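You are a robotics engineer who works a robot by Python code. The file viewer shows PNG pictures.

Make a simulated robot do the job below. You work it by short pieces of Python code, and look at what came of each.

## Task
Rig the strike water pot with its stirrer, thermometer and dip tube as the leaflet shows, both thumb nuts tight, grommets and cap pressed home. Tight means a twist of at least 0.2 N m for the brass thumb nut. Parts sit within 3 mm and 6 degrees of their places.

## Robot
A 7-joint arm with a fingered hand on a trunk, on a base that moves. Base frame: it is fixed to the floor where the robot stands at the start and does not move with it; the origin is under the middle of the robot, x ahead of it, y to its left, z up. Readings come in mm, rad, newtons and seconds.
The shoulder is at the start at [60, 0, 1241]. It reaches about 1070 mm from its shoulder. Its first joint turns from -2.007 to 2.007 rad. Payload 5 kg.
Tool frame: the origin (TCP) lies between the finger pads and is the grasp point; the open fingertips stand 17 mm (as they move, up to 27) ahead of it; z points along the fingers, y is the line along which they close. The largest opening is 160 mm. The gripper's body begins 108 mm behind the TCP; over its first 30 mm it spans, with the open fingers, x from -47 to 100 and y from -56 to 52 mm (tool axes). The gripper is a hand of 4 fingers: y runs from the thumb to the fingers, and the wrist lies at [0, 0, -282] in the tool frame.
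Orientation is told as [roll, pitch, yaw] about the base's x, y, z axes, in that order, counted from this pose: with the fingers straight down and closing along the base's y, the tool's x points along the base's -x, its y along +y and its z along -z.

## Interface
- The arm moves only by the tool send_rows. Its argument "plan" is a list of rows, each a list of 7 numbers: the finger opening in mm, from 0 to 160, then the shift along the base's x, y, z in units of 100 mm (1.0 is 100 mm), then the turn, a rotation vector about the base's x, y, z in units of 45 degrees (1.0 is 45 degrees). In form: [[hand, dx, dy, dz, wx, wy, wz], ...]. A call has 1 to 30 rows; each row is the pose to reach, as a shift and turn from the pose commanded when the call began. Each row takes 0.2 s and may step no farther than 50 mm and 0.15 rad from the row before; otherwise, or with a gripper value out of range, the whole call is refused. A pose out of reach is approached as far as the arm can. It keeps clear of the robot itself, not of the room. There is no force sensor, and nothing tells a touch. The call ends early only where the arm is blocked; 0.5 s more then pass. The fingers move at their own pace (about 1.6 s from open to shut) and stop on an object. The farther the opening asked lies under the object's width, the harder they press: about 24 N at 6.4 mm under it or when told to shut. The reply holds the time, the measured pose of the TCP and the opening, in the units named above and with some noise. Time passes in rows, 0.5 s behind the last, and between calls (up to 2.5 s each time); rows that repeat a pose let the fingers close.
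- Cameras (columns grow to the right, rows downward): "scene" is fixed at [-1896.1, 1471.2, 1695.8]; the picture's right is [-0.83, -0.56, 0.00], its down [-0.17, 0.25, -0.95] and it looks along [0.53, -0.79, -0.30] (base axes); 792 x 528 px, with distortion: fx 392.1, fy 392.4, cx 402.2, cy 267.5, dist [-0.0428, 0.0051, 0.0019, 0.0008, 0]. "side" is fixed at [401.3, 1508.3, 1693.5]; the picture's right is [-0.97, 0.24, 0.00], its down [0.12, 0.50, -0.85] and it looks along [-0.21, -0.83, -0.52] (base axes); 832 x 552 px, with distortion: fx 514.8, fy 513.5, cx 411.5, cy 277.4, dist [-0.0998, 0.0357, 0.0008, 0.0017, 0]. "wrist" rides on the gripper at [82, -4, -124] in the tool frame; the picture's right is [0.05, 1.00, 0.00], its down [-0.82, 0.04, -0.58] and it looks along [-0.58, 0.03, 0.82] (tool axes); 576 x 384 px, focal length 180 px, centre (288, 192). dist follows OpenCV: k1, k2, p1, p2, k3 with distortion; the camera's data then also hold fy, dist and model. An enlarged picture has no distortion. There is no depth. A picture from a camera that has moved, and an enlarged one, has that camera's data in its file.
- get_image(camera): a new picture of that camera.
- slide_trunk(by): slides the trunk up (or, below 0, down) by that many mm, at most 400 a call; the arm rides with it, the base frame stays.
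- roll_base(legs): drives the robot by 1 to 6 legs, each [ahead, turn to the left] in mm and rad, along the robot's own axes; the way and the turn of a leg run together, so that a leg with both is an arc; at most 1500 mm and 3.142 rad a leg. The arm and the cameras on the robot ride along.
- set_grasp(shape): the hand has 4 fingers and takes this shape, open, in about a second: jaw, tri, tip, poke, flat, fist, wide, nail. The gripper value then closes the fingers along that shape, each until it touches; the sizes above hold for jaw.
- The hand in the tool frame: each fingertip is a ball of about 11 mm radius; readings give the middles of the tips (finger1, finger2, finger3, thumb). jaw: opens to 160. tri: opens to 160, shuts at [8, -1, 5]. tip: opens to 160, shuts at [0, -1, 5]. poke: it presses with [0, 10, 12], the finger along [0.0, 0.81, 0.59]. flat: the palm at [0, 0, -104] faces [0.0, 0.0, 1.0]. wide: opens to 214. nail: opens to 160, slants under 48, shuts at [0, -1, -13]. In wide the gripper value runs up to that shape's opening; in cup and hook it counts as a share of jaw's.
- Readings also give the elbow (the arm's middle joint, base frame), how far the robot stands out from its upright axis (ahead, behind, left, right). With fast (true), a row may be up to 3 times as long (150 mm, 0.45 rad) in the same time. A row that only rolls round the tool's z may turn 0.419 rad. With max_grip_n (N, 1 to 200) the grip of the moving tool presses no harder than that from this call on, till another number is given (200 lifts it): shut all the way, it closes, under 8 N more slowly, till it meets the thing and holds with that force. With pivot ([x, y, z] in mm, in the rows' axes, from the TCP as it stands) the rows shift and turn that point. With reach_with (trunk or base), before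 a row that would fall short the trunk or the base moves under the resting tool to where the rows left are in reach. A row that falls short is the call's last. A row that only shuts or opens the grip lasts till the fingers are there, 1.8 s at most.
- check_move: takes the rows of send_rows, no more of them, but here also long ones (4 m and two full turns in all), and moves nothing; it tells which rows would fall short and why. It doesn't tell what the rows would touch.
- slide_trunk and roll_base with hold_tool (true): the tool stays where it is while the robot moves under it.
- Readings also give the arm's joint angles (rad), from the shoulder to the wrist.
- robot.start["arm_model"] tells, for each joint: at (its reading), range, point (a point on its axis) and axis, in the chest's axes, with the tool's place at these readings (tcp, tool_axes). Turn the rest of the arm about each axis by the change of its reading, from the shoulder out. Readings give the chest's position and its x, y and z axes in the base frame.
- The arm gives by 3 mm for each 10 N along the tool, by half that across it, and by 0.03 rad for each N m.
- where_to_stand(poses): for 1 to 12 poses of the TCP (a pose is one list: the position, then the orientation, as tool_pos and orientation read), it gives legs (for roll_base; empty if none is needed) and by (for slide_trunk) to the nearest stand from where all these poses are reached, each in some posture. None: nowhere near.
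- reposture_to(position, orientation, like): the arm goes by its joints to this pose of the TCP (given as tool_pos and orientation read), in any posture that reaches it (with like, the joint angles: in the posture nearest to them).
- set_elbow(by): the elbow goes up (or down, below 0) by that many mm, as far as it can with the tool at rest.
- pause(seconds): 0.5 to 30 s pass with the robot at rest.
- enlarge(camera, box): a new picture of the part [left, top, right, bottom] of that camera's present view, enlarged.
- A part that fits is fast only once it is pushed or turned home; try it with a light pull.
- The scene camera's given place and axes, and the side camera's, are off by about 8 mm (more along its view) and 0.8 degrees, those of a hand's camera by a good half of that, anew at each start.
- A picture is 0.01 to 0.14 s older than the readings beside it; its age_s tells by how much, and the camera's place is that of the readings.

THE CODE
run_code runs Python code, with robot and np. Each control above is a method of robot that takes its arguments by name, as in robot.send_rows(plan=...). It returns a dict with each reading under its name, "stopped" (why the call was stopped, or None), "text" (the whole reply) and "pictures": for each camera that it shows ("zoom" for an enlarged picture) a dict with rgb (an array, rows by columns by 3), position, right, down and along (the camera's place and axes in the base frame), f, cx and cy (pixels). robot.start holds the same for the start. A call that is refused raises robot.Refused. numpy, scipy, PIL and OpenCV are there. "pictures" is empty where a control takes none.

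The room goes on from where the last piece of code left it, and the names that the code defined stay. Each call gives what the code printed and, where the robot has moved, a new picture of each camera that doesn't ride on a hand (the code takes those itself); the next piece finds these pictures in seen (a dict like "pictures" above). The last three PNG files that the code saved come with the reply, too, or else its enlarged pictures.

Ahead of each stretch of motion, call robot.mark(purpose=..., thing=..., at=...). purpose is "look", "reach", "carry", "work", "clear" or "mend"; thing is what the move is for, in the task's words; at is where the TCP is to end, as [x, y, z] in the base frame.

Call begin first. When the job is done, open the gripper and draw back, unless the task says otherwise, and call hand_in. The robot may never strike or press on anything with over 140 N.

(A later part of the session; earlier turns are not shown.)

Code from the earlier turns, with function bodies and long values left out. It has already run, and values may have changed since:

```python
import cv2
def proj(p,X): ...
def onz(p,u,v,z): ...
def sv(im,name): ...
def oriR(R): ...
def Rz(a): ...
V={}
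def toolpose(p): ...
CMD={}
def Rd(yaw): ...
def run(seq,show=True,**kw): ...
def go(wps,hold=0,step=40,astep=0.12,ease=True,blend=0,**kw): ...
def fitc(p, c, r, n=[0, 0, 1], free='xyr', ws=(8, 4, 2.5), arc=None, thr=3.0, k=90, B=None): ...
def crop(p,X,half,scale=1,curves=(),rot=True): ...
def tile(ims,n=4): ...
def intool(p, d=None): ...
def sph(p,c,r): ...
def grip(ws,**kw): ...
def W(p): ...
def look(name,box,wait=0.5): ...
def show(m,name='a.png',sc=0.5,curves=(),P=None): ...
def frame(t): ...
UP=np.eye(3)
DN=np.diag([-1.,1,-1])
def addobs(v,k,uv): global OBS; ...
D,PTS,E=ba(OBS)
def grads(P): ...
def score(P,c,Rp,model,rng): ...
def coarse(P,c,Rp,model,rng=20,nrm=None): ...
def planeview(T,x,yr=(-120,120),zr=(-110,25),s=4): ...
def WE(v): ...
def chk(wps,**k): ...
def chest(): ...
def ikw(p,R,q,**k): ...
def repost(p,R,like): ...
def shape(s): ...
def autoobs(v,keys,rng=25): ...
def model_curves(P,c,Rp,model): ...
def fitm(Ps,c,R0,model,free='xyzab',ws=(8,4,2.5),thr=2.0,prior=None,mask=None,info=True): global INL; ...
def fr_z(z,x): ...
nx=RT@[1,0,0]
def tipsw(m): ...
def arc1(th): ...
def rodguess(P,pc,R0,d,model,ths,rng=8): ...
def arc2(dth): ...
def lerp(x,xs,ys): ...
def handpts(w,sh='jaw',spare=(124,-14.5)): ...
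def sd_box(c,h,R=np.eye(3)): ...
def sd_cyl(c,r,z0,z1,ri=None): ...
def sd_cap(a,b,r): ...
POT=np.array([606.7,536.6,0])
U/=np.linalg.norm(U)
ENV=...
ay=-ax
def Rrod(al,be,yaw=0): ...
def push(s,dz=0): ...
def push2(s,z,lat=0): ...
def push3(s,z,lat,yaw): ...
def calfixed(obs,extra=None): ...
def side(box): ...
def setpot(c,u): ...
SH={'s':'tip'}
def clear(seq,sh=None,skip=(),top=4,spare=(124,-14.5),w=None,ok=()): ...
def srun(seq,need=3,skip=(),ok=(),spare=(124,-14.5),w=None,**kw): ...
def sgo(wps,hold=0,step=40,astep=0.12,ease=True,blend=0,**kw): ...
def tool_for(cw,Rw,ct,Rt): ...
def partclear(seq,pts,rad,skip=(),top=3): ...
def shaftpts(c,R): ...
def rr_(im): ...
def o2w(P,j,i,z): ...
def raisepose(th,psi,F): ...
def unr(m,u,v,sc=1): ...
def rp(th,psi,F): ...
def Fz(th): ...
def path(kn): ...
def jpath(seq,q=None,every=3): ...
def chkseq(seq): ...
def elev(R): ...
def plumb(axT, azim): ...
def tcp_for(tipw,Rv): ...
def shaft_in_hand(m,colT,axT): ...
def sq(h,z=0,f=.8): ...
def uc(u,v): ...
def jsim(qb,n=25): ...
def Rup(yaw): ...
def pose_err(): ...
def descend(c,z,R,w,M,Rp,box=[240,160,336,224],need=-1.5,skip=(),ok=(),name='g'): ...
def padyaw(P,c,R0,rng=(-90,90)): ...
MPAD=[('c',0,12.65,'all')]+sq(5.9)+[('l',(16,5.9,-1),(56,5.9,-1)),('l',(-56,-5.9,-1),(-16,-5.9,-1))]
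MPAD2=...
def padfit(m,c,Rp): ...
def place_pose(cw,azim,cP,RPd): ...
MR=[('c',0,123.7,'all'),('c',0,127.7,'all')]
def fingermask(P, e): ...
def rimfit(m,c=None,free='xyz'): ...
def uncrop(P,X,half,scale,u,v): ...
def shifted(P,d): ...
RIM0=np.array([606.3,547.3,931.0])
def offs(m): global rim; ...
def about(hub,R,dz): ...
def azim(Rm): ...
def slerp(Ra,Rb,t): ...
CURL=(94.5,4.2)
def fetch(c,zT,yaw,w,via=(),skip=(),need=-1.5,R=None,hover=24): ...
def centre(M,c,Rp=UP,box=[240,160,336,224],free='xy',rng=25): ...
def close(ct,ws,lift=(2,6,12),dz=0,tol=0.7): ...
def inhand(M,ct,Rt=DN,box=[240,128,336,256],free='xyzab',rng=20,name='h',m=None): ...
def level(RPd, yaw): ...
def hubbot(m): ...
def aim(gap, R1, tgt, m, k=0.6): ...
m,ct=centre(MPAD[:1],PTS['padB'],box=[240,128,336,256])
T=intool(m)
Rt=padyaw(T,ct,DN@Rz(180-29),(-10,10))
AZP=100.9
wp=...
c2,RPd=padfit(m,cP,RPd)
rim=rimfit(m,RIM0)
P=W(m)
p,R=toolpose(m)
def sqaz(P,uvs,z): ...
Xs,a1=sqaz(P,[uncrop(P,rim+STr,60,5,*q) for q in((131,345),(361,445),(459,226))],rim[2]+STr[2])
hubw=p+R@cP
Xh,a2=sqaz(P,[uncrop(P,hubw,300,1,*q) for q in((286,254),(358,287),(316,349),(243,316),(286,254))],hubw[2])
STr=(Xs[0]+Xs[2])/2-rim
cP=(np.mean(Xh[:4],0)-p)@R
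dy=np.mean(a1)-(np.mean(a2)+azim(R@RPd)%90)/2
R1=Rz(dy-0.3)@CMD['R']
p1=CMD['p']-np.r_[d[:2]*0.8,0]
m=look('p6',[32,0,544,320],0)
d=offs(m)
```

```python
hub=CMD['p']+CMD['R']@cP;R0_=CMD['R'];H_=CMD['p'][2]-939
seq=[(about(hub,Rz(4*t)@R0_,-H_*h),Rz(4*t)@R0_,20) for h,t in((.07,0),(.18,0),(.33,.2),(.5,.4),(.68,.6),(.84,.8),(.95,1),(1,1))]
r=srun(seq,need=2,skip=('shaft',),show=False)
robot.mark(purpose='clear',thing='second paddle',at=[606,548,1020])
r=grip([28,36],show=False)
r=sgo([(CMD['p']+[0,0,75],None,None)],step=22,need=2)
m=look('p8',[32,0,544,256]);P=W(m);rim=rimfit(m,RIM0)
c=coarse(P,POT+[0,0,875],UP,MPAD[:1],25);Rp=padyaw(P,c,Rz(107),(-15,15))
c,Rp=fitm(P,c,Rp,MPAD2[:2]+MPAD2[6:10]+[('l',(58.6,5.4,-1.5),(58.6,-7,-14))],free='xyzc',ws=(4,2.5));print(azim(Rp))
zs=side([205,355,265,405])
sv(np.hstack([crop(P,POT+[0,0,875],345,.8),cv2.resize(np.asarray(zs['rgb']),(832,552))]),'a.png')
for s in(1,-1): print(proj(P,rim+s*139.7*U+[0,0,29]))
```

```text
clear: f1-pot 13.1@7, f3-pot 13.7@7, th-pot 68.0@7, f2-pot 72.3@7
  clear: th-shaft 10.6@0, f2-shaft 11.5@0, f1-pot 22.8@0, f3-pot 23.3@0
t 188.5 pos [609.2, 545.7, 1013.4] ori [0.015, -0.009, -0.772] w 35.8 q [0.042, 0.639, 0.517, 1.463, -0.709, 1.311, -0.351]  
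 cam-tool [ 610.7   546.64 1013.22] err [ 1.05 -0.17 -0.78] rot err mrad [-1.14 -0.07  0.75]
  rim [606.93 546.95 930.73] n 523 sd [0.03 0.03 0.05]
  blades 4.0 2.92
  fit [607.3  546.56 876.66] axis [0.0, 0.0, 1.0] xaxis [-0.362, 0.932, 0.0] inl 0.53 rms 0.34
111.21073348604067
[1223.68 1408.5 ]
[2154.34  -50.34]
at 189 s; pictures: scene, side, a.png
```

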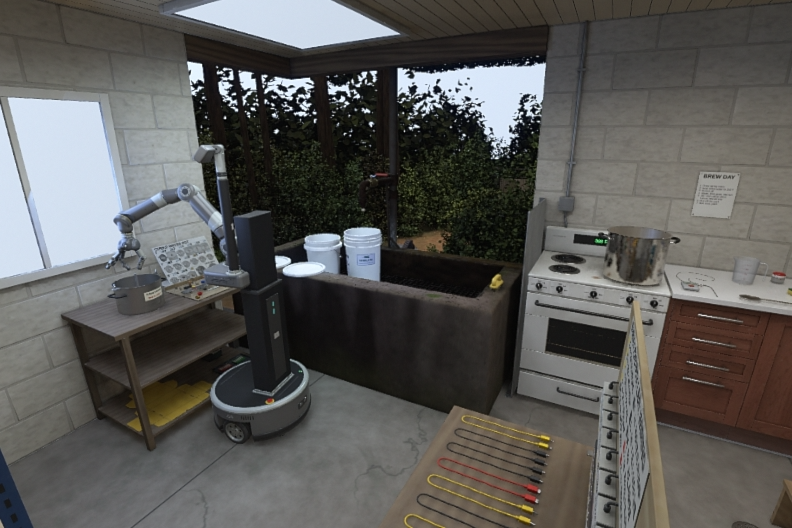

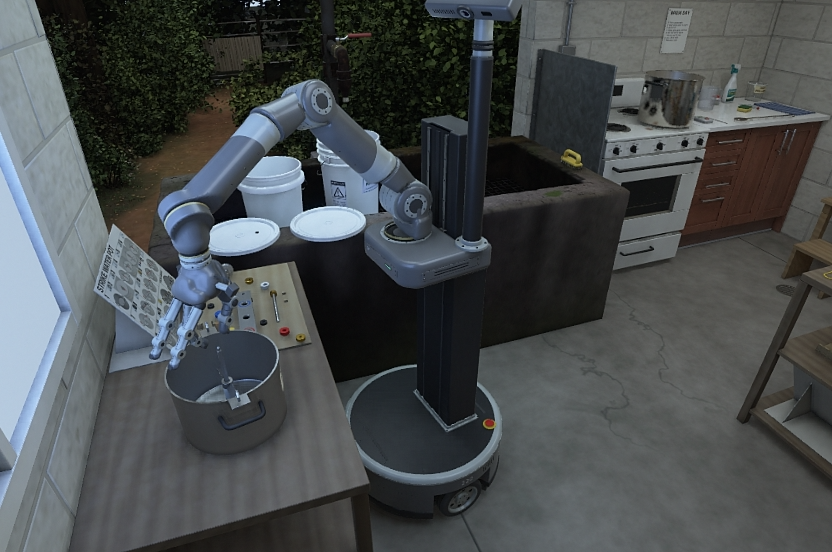

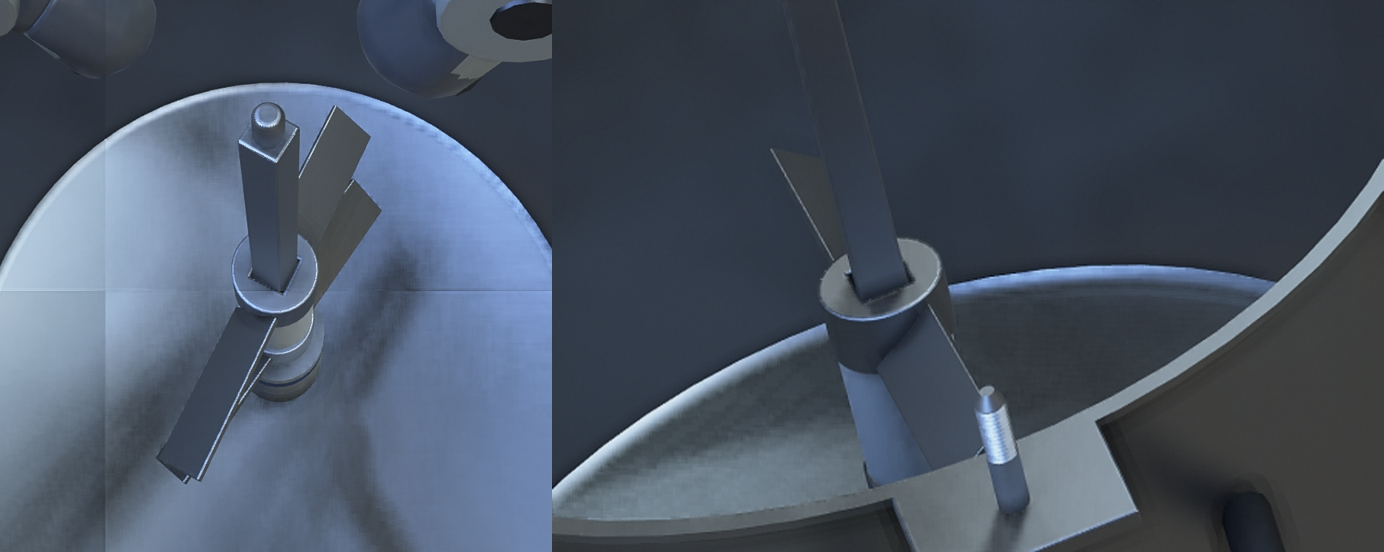

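```python
c1,Rp1=fitm(P,np.r_[c[:2],822.5],Rz(101),[('l',(-56,-5.9,-1),(-45,-5.9,-1)),('l',(-58.6,-5.4,-1.5),(-58.6,7,-14)),('l',(-56,7.6,-14.4),(-20,7.6,-14.4))],free='c',ws=(4,2.5));print(azim(Rp1))
sv(np.hstack([crop(P,rim+STr,60,5),crop(P,c,60,5),crop(P,c-[0,0,20],300,1,model_curves(P,c1,Rp1,MPAD[5:]))]),'a.png')
```

```text
fit [607.3  546.56 822.5 ] axis [0.0, 0.0, 1.0] xaxis [-0.205, 0.979, 0.0] inl 0.08 rms 0.18
101.80204449324508
at 189 s; pictures: a.png
```

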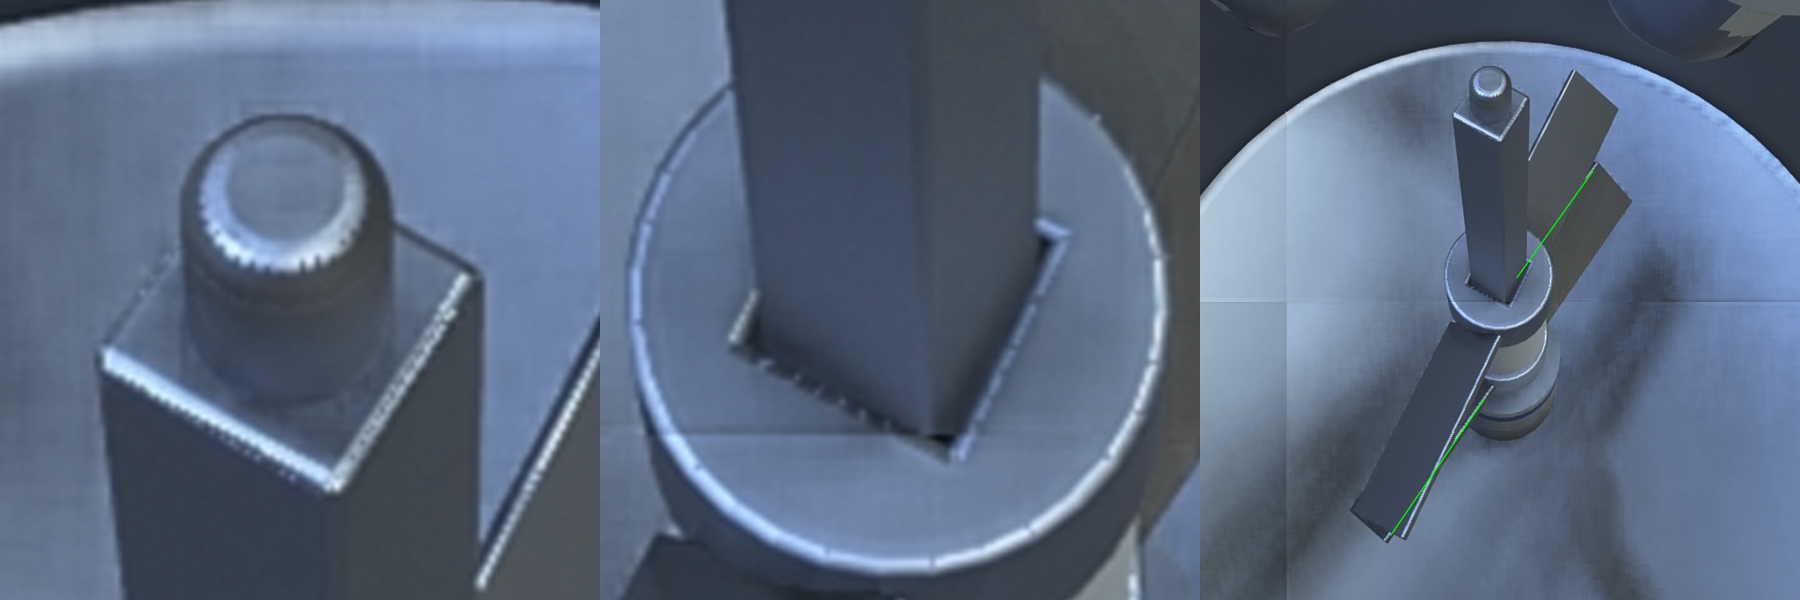

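```python
Xs,a1=sqaz(P,[uncrop(P,rim+STr,60,5,*q) for q in((98,356),(334,497),(486,274))],rim[2]+STr[2])
Xh,a2=sqaz(P,[uncrop(P,c,60,5,*q) for q in((126,349),(358,466),(472,232))],c[2]);print(a1,a2,(Xs[0]+Xs[2])/2-rim)
STr=(Xs[0]+Xs[2])/2-rim
for v in('m13','m3'):
    for k in('rubL','rubR'):
        P_=WE(v)
        if 0<proj(P_,PTS[k])[1]<P_['rgb'].shape[0]: print(v,k,PTS[k],fitc(P_,PTS[k],4.5,free='r',ws=(5,3)))
sv(tile([crop(W(V['m28']),PTS['cap'],100,2),crop(W(V['m26']),PTS['rubR'],100,2),crop(W(V['m26']),PTS['gwh'],100,2),crop(W(V['m28']),PTS['gred'],100,2)]),'a.png')
```

```text
[np.float64(15.101818044500789), np.float64(15.25636579107254)] [np.float64(21.598373721494653), np.float64(21.025380850231343)] [ 0.06  0.08 38.09]
m13 rubL [537.87 179.38 776.64] (array([537.87, 179.38, 776.64,   4.45]), np.float64(0.7222222222222222), np.float64(0.5056615973707056))
m3 rubL [537.87 179.38 776.64] (array([537.87, 179.38, 776.64,   4.43]), np.float64(0.8555555555555555), np.float64(0.17542489601894842))
m3 rubR [705.89  45.08 776.64] (array([705.89,  45.08, 776.64,   4.5 ]), np.float64(0.4777777777777778), np.float64(0.34363622775078106))
at 189 s; pictures: a.png
```

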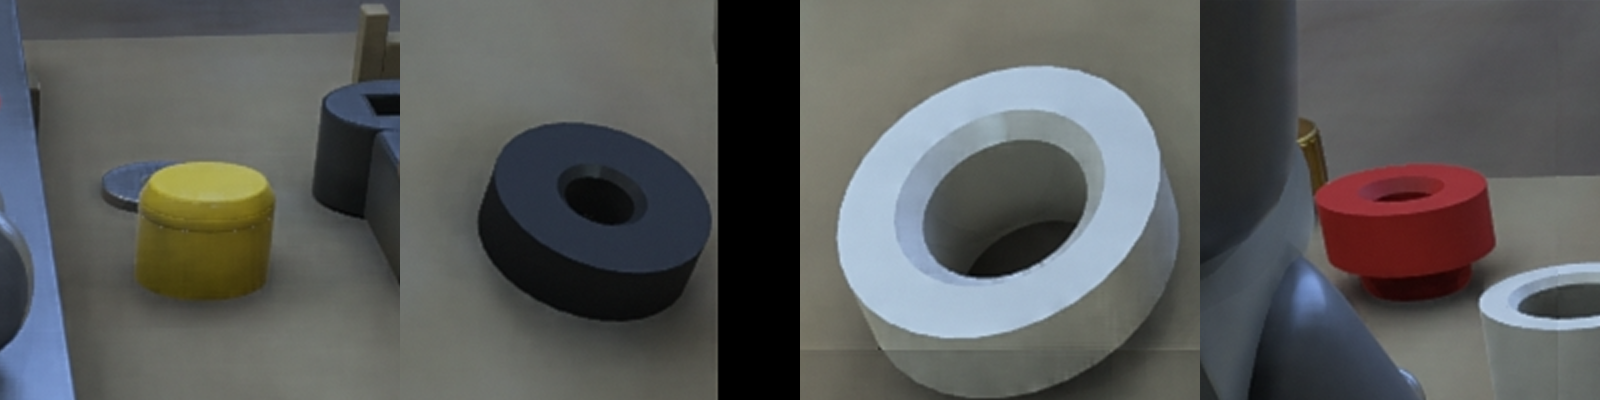

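```python
robot.mark(purpose='work',thing='second paddle (turn it into line)',at=[607,547,883])
r=shape('jaw');SH['s']='jaw'
ctr=np.array([c[0],c[1],0.])-np.r_[(toolpose(m)[0]-CMD['p'])[:2],0]*0.5
ENV['shaft']=sd_cyl(POT,7,800,979.3)
r=sgo([(ctr+[0,0,1005],Rd(300),38)],hold=3,astep=0.06,show=False)
r=sgo([(ctr+[0,0,930],Rd(284),38),(ctr+[0,0,882],Rd(283),38)],step=[18,14],need=2)
def pad2(m):
    P=W(m);c_=coarse(P,c,UP,[('c',0,12.65,(-100,100))],20);Rp=padyaw(P,c_,Rz(107),(-15,15));print('  paddle',c_,azim(Rp));return c_,Rp
m=look('n1',[192,96,384,288],0);c_,Rp=pad2(m);tips=tipsw(m);print((tips-c_)@Rp)
show(m,sc=0.6,P=W(m),curves=model_curves(W(m),c_,Rp,MPAD))
```

```text
t 189.9 pos [609.1, 545.7, 1013.1] ori [0.015, -0.009, -0.774] w 159.8 q [0.042, 0.639, 0.517, 1.463, -0.709, 1.311, -0.351]  
[[28.9, 92.0, 6.0], [-0.3, 89.2, 7.1], [-29.9, 92.2, 6.7], [-0.1, -87.4, 6.6]]
  clear: f2-shaft 19.0@6, th-shaft 20.6@6, f1-shaft 28.8@6, f3-shaft 29.8@6
  clear: body-shaft 10.7@9, f2-shaft 11.7@1, th-shaft 12.2@9, f1-shaft 23.6@1
t 194.8 pos [608.3, 546.7, 883.8] ori [-0.001, -0.004, -1.343] w 36.6 q [-0.049, 0.796, 0.379, 1.529, -0.63, 1.037, 0.321]  
 cam-tool [606.77 545.88 881.58] err [-0.04 -0.78 -0.42] rot err mrad [-5.21  1.58 -1.14]
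  blades 4.5 3.29
  paddle [606.92 545.77 876.66] 111.52228145272639
[[ 25.79 -32.88  -1.9 ]
 [ -3.6  -28.55  -1.66]
 [-33.67 -24.11  -0.92]
 [  5.49  30.85   0.9 ]]
at 195 s; pictures: scene, side, a.png
```

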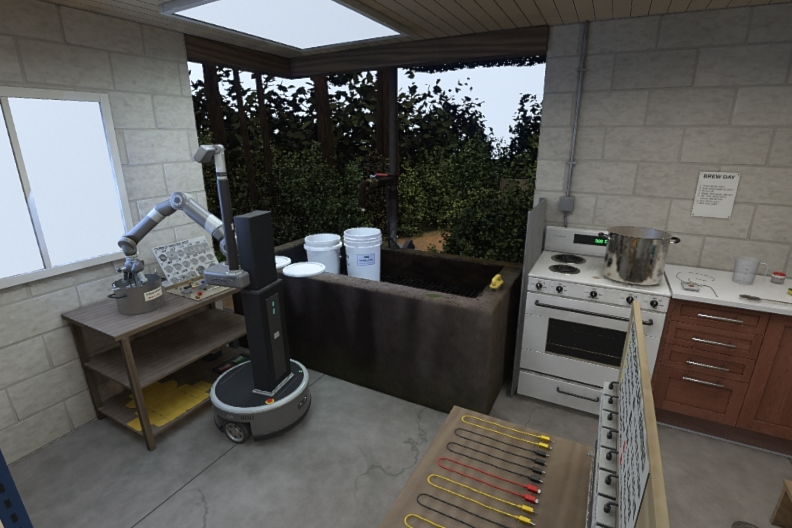

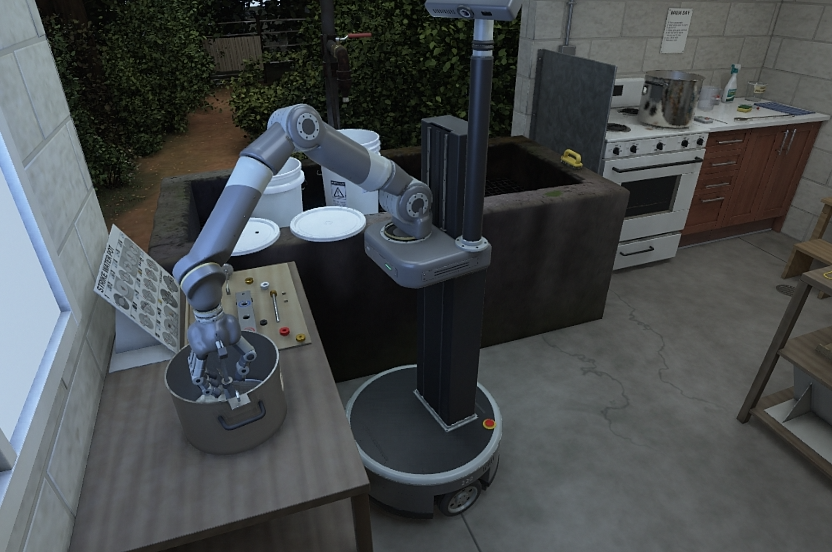

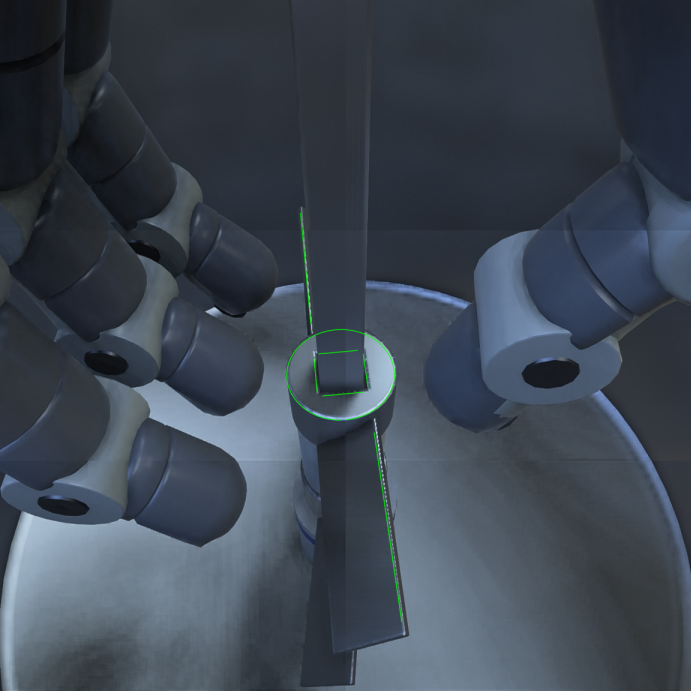

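```python
import inspect
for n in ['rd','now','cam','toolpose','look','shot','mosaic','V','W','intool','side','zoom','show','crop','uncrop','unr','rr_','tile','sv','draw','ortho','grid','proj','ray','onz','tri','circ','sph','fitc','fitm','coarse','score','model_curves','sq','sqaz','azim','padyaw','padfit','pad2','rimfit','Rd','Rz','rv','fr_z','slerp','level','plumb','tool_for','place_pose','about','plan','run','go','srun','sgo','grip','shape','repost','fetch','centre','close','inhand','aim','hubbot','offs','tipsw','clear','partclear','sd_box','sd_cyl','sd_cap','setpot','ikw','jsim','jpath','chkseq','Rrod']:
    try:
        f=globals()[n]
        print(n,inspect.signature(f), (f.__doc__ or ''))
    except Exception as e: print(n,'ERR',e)
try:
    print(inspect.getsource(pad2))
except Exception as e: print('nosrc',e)
print(CMD); print(list(ENV.keys())); print(c)
sv_=look('a',[32,0,544,384],0) if False else None
```

```text
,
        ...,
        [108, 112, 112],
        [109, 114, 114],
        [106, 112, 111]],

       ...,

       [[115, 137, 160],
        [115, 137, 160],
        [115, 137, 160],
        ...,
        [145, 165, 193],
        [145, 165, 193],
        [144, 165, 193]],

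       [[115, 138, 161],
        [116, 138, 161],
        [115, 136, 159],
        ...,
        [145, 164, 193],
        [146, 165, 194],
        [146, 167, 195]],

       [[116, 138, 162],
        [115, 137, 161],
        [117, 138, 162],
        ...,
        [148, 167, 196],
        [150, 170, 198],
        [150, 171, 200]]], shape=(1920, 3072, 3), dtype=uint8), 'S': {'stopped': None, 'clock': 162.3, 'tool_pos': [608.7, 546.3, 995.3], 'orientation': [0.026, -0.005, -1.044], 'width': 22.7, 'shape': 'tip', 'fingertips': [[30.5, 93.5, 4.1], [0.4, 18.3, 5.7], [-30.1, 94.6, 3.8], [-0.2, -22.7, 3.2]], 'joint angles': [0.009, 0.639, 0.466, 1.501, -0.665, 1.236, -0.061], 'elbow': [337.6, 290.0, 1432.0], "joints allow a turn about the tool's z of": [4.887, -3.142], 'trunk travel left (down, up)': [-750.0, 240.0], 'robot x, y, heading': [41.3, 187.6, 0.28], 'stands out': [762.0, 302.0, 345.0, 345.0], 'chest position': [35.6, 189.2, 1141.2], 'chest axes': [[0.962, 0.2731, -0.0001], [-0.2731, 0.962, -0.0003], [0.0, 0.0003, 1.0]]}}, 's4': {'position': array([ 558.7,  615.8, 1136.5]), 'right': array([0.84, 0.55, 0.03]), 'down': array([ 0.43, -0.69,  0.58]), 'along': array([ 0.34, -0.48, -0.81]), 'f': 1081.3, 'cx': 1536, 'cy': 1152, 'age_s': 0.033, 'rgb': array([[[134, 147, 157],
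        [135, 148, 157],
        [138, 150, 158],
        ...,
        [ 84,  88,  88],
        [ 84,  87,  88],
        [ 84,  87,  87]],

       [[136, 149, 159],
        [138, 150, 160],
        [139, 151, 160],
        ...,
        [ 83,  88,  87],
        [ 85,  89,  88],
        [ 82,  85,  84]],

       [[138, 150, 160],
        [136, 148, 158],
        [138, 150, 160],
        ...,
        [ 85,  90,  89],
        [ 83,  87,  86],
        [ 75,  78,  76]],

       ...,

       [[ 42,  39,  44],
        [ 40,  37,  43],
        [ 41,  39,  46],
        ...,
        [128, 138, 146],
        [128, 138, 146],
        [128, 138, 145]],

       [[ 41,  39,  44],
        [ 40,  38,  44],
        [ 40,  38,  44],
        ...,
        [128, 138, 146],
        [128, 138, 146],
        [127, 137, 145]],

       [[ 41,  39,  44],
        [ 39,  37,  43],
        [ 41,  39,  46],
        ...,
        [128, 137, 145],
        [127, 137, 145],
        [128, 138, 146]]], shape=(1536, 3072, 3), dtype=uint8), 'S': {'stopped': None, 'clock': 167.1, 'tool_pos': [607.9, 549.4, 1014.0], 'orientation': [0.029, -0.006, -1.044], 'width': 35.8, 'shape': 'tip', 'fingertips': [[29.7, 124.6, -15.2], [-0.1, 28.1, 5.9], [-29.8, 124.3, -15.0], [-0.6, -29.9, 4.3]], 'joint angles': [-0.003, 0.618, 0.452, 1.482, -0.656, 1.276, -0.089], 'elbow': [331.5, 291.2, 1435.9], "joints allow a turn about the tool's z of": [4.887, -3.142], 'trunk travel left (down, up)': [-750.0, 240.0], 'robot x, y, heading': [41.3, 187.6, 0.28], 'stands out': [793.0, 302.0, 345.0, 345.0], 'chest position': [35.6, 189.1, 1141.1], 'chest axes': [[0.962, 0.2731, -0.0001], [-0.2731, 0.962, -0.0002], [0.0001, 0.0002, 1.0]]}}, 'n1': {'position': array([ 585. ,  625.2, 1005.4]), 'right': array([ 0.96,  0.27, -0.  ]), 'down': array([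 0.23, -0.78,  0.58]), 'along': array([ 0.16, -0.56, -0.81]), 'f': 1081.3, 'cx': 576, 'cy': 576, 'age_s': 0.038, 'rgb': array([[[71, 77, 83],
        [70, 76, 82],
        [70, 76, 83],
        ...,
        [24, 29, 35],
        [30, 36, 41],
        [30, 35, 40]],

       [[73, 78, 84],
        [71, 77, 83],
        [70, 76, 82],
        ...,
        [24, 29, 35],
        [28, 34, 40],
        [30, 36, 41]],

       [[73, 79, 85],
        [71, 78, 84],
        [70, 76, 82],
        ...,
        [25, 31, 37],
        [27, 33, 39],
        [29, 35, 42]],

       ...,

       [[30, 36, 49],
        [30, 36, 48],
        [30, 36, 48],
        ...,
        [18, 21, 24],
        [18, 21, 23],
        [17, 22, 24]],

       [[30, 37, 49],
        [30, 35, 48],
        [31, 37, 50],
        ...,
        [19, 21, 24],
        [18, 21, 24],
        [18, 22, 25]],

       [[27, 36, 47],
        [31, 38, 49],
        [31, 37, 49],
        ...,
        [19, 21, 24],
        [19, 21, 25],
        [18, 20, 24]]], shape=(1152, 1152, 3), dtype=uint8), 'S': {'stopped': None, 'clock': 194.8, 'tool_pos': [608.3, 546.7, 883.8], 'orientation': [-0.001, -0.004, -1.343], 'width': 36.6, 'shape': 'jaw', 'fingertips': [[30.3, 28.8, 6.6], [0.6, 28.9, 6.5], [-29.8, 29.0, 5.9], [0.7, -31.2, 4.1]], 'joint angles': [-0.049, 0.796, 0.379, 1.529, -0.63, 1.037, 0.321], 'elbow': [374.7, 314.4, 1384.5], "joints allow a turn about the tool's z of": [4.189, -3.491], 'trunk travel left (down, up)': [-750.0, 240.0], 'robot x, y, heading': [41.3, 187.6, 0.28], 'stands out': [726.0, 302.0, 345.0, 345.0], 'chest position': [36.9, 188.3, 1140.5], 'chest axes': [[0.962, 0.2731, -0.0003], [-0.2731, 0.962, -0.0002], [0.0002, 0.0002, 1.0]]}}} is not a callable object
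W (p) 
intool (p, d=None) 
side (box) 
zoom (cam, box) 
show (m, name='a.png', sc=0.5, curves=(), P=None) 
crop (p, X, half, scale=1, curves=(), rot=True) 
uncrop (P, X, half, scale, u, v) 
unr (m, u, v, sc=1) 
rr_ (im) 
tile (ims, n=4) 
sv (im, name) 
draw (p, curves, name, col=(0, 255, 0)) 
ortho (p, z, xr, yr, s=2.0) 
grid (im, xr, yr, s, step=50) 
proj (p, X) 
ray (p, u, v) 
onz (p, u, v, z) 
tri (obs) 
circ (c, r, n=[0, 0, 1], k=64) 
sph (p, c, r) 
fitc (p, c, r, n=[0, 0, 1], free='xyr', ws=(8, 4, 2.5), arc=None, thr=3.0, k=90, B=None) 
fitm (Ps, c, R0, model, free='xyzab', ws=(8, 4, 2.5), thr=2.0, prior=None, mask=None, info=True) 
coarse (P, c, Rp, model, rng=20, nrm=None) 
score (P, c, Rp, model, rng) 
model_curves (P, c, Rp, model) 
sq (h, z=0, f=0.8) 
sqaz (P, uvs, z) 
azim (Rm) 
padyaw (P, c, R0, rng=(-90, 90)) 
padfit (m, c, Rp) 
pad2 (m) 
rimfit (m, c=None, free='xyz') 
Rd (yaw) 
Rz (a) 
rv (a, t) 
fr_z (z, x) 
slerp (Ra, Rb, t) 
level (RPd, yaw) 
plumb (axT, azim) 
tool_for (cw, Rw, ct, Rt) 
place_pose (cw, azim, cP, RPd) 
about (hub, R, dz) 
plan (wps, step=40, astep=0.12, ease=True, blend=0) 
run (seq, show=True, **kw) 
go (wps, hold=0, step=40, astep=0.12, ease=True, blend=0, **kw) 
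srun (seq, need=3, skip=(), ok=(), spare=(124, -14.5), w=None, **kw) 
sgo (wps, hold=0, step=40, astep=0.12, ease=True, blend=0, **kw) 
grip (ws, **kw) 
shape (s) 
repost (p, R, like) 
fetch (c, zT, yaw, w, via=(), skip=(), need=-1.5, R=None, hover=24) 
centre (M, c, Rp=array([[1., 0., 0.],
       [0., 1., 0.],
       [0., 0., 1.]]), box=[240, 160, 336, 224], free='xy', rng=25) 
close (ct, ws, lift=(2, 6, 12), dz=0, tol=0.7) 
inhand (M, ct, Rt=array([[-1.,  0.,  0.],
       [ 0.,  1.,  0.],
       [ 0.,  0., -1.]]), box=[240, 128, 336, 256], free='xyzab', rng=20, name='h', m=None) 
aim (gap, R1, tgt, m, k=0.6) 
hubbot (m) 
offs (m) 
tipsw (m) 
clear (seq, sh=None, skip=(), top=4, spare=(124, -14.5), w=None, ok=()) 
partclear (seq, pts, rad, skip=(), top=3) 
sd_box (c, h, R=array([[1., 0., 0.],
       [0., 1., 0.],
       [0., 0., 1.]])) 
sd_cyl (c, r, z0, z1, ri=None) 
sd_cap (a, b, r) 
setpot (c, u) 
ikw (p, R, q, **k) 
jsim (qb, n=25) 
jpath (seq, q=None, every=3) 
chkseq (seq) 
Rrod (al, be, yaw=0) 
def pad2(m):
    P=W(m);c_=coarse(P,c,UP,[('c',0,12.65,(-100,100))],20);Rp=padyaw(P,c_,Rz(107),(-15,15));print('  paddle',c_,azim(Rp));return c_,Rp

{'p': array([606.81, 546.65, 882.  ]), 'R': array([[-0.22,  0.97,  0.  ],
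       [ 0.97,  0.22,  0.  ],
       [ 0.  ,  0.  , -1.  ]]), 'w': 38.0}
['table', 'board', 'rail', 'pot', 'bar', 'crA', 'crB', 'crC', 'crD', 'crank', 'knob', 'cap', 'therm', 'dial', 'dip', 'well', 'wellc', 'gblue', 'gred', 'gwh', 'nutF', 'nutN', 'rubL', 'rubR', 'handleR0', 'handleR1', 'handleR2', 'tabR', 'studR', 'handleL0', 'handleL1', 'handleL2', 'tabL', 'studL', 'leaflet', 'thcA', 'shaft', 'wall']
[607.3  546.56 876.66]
at 195 s; pictures: none, as the robot has not moved
```

```python
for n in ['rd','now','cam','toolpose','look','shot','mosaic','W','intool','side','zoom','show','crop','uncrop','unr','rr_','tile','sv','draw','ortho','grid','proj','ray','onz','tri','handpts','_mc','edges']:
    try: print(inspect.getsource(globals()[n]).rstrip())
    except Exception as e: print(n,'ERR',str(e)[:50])
print(MPAD,MPAD2,MR)
show(V['n1'],'a.png',0.8)
```

```text
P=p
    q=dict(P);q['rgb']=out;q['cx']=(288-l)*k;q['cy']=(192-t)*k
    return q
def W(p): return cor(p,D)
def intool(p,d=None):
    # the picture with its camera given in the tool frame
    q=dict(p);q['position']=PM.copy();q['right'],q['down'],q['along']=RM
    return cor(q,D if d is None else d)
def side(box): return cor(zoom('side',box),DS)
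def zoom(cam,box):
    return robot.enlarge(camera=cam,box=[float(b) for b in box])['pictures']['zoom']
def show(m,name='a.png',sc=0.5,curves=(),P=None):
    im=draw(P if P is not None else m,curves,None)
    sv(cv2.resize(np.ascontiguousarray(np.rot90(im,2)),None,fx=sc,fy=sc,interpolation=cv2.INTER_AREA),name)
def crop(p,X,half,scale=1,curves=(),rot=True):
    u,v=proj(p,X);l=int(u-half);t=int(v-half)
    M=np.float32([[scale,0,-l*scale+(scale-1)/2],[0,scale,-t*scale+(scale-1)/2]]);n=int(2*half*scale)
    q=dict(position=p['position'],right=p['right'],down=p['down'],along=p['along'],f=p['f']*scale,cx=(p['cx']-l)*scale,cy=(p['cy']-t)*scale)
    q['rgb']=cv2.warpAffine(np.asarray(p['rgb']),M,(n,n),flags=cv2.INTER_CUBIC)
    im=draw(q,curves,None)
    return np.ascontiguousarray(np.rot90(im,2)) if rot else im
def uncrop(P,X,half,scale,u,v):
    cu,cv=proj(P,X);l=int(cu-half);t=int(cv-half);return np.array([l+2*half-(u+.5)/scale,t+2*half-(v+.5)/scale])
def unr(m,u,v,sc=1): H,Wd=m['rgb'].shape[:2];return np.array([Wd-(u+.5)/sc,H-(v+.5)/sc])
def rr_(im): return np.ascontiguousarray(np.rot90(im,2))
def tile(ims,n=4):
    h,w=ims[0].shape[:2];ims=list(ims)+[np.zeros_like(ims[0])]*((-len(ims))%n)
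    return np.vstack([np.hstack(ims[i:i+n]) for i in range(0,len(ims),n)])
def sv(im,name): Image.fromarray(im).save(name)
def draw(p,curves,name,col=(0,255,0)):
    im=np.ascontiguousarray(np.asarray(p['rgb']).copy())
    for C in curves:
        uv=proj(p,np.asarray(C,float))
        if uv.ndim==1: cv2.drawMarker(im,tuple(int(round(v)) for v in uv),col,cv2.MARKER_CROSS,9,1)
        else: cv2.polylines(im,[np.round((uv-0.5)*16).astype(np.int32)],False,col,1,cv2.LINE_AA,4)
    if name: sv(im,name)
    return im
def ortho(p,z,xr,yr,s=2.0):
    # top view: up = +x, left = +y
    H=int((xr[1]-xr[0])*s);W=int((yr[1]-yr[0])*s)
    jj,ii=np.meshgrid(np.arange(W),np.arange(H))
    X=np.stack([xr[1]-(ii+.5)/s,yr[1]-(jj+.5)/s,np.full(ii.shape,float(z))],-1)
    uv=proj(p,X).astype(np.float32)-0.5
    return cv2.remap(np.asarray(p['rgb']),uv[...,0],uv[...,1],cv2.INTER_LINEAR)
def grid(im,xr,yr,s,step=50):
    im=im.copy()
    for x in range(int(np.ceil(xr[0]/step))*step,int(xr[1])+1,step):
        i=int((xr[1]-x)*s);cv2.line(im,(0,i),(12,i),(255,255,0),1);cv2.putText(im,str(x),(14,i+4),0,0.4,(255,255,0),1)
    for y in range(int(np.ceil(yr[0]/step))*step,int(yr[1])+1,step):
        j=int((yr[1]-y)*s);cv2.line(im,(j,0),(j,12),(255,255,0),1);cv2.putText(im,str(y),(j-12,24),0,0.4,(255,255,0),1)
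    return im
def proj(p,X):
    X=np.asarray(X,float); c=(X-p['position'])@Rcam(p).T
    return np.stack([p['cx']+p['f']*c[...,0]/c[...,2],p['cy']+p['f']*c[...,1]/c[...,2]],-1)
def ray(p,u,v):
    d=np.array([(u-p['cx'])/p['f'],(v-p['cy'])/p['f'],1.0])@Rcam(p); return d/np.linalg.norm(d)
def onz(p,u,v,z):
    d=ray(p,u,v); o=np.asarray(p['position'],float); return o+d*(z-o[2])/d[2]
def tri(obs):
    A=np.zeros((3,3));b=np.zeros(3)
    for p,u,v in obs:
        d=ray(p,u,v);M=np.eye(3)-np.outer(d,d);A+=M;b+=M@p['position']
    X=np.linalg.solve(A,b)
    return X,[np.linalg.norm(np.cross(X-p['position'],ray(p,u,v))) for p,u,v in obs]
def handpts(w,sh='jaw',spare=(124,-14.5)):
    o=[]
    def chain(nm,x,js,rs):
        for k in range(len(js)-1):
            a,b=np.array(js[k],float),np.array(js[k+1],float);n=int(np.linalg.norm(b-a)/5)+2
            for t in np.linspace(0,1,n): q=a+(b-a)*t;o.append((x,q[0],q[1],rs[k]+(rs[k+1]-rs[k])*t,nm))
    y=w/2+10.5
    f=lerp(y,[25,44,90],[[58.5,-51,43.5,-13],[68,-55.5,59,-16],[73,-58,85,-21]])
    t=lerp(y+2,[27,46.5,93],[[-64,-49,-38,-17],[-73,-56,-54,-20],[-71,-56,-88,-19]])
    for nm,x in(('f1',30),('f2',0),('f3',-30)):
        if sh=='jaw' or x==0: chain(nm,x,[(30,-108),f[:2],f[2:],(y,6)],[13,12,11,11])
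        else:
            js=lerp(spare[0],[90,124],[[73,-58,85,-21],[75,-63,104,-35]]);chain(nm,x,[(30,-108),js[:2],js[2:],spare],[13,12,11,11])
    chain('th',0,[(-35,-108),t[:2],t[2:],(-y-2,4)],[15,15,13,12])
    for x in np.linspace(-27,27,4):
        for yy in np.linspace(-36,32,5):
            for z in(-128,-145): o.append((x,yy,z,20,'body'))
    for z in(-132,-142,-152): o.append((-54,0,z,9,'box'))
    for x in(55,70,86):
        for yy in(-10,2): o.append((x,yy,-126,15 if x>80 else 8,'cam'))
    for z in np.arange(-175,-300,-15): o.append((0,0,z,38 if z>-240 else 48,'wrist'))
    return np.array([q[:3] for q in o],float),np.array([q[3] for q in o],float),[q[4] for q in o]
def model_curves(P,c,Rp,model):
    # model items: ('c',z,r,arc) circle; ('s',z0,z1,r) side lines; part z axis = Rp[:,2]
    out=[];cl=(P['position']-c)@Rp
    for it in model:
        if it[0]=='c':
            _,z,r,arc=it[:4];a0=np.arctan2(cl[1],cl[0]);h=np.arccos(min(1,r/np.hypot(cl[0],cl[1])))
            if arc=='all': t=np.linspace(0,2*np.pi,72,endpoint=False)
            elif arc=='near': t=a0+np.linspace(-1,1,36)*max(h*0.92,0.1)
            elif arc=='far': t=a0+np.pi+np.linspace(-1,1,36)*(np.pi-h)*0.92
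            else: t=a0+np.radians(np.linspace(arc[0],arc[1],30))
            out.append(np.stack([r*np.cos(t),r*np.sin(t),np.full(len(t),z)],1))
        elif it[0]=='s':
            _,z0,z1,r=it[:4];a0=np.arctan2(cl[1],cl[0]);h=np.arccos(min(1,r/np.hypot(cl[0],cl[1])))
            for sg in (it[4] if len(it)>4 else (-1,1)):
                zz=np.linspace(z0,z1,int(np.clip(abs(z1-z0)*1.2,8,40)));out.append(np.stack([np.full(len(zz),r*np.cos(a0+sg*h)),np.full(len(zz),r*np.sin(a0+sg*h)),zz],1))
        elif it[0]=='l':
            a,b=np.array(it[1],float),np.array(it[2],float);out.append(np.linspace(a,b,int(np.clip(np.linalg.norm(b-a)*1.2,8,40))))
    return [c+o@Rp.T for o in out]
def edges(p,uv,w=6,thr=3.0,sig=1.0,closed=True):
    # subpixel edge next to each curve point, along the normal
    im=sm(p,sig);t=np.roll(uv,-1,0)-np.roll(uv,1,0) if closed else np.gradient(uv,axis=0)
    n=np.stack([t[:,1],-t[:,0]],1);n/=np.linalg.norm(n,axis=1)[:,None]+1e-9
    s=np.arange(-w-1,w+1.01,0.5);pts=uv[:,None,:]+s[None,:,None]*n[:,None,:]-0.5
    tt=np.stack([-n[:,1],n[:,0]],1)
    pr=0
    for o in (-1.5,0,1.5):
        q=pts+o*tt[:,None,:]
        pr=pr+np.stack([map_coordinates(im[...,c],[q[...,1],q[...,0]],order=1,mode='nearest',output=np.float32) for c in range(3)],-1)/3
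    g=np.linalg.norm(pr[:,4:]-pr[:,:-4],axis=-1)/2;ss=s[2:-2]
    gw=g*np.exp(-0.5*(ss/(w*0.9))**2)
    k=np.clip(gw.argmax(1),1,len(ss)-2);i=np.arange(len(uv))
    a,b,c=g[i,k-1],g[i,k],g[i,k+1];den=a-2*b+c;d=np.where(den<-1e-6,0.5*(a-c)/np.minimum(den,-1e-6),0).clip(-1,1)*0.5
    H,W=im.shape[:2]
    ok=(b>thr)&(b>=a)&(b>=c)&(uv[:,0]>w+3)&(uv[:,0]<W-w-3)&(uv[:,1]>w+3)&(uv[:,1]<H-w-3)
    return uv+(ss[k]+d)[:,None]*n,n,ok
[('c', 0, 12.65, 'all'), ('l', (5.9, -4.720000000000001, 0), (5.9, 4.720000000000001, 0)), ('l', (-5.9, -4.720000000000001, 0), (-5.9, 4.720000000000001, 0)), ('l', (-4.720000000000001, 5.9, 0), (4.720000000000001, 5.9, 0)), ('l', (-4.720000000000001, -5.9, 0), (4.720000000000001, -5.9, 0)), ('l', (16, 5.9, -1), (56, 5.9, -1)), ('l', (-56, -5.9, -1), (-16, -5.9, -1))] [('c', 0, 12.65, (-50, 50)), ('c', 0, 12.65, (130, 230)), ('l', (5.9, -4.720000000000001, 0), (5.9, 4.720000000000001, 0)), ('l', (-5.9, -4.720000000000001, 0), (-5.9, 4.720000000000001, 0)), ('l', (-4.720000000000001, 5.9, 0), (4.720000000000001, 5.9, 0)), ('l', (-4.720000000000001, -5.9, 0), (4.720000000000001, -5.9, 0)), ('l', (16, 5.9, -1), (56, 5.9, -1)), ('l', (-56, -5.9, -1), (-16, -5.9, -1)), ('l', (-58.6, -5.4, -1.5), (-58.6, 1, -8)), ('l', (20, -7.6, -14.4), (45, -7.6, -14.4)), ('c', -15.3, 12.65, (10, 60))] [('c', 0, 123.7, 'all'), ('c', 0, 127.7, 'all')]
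at 195 s; pictures: a.png
```

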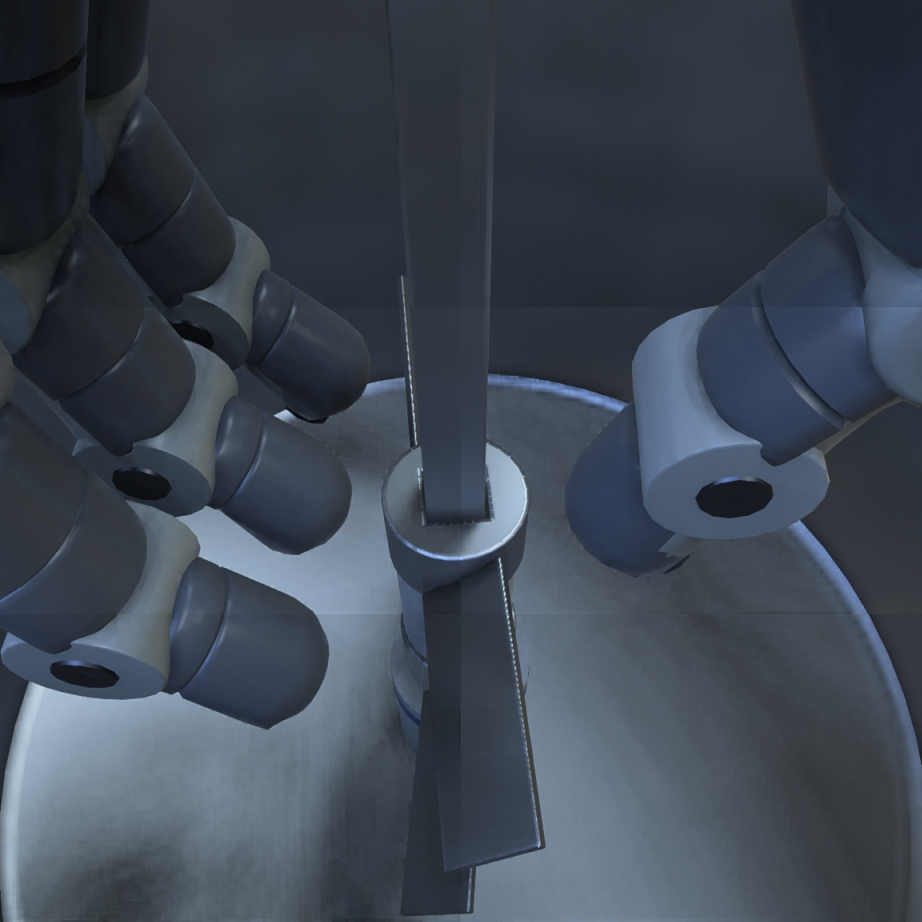

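```python
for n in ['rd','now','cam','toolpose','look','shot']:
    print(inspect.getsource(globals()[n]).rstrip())
robot.mark(purpose='work',thing='second paddle',at=[607,547,882])
go([(None,Rd(269),None)],astep=0.05)
m=look('n2',[192,96,384,288],0);c2,Rp2=pad2(m)
show(m,'a.png',0.7,curves=model_curves(W(m),c2,Rp2,MPAD),P=W(m))
```

```text
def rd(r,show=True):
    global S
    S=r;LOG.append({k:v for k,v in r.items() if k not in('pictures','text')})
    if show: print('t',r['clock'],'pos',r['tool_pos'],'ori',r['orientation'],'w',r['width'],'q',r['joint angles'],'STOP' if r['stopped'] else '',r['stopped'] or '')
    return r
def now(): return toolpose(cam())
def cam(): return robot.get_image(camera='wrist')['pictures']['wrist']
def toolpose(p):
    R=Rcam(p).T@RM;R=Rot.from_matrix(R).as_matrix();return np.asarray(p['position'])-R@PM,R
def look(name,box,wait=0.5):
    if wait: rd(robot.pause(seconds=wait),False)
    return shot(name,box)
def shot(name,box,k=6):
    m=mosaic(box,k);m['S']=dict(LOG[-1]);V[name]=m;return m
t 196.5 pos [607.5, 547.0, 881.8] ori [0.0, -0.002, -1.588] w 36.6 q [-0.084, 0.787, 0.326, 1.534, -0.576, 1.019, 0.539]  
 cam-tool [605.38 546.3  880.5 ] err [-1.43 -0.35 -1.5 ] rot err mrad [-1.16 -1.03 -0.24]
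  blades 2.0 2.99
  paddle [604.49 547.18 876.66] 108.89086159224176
at 197 s; pictures: scene, side, a.png
```

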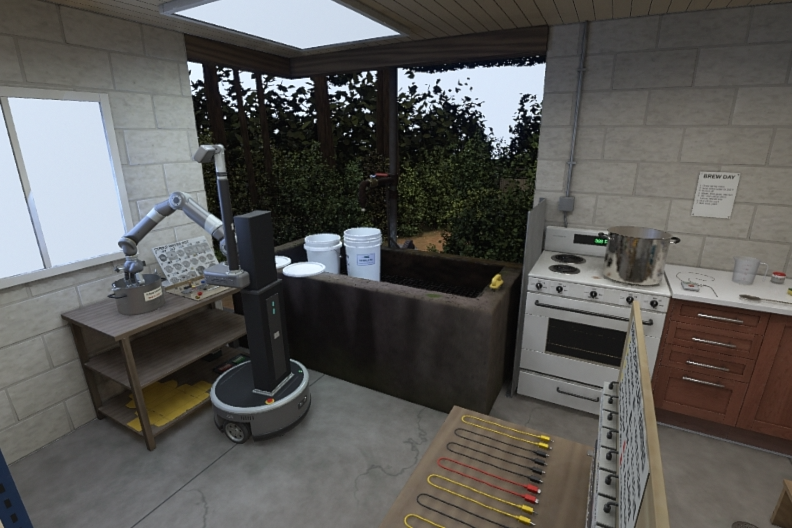

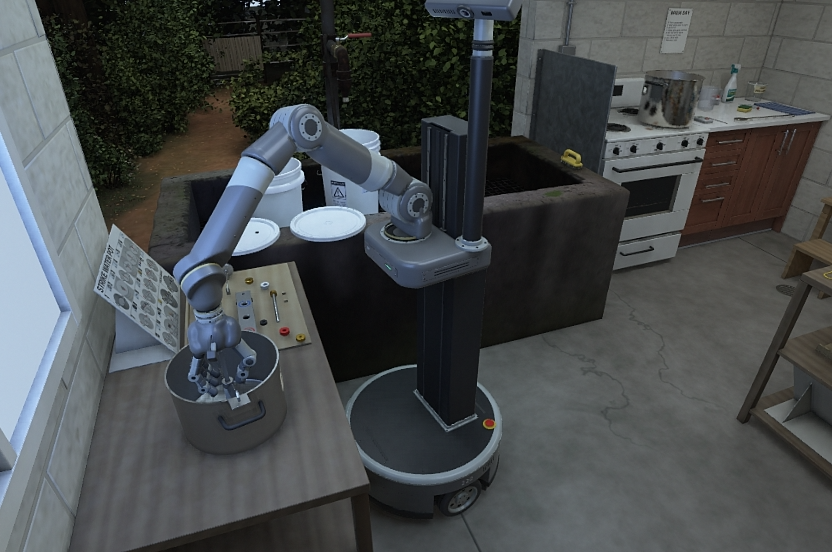

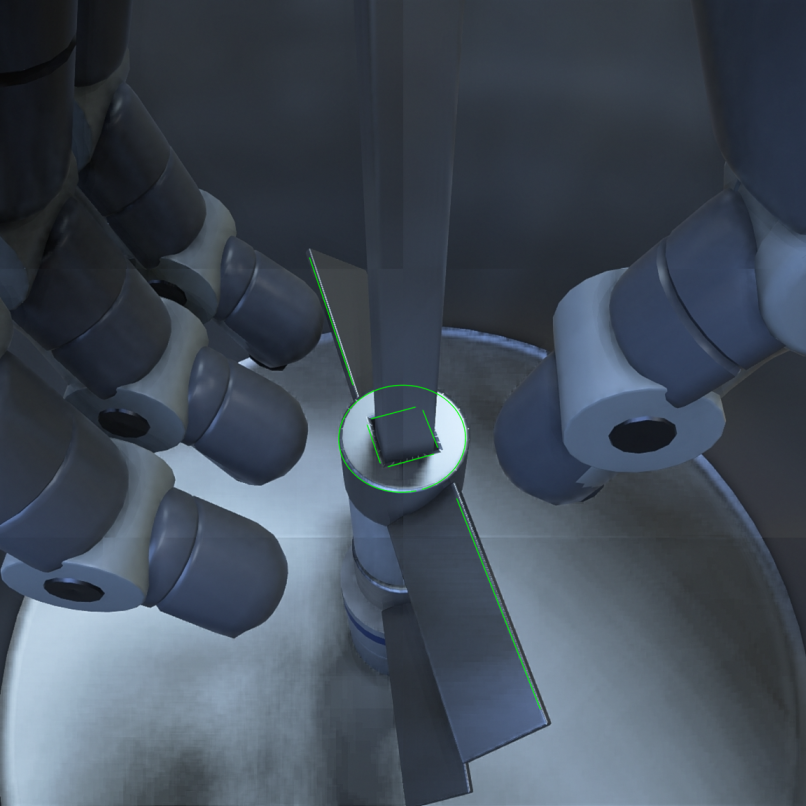

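```python
go([(None,Rd(264.8),None)],astep=0.04)
m=look('n3',[192,64,384,288],0);c2,Rp2=pad2(m)
show(m,'a.png',0.7,curves=model_curves(W(m),c2,Rp2,MPAD),P=W(m))
```

```text
t 197.3 pos [607.8, 548.0, 881.1] ori [0.0, -0.002, -1.663] w 36.6 q [-0.096, 0.787, 0.311, 1.529, -0.56, 1.019, 0.6]  
 cam-tool [606.93 546.87 879.85] err [ 0.12  0.22 -2.15] rot err mrad [-1.79  0.11 -0.53]
  blades 0.5 3.11
  paddle [604.53 546.88 876.66] 107.45802459892164
at 197 s; pictures: scene, side, a.png
```

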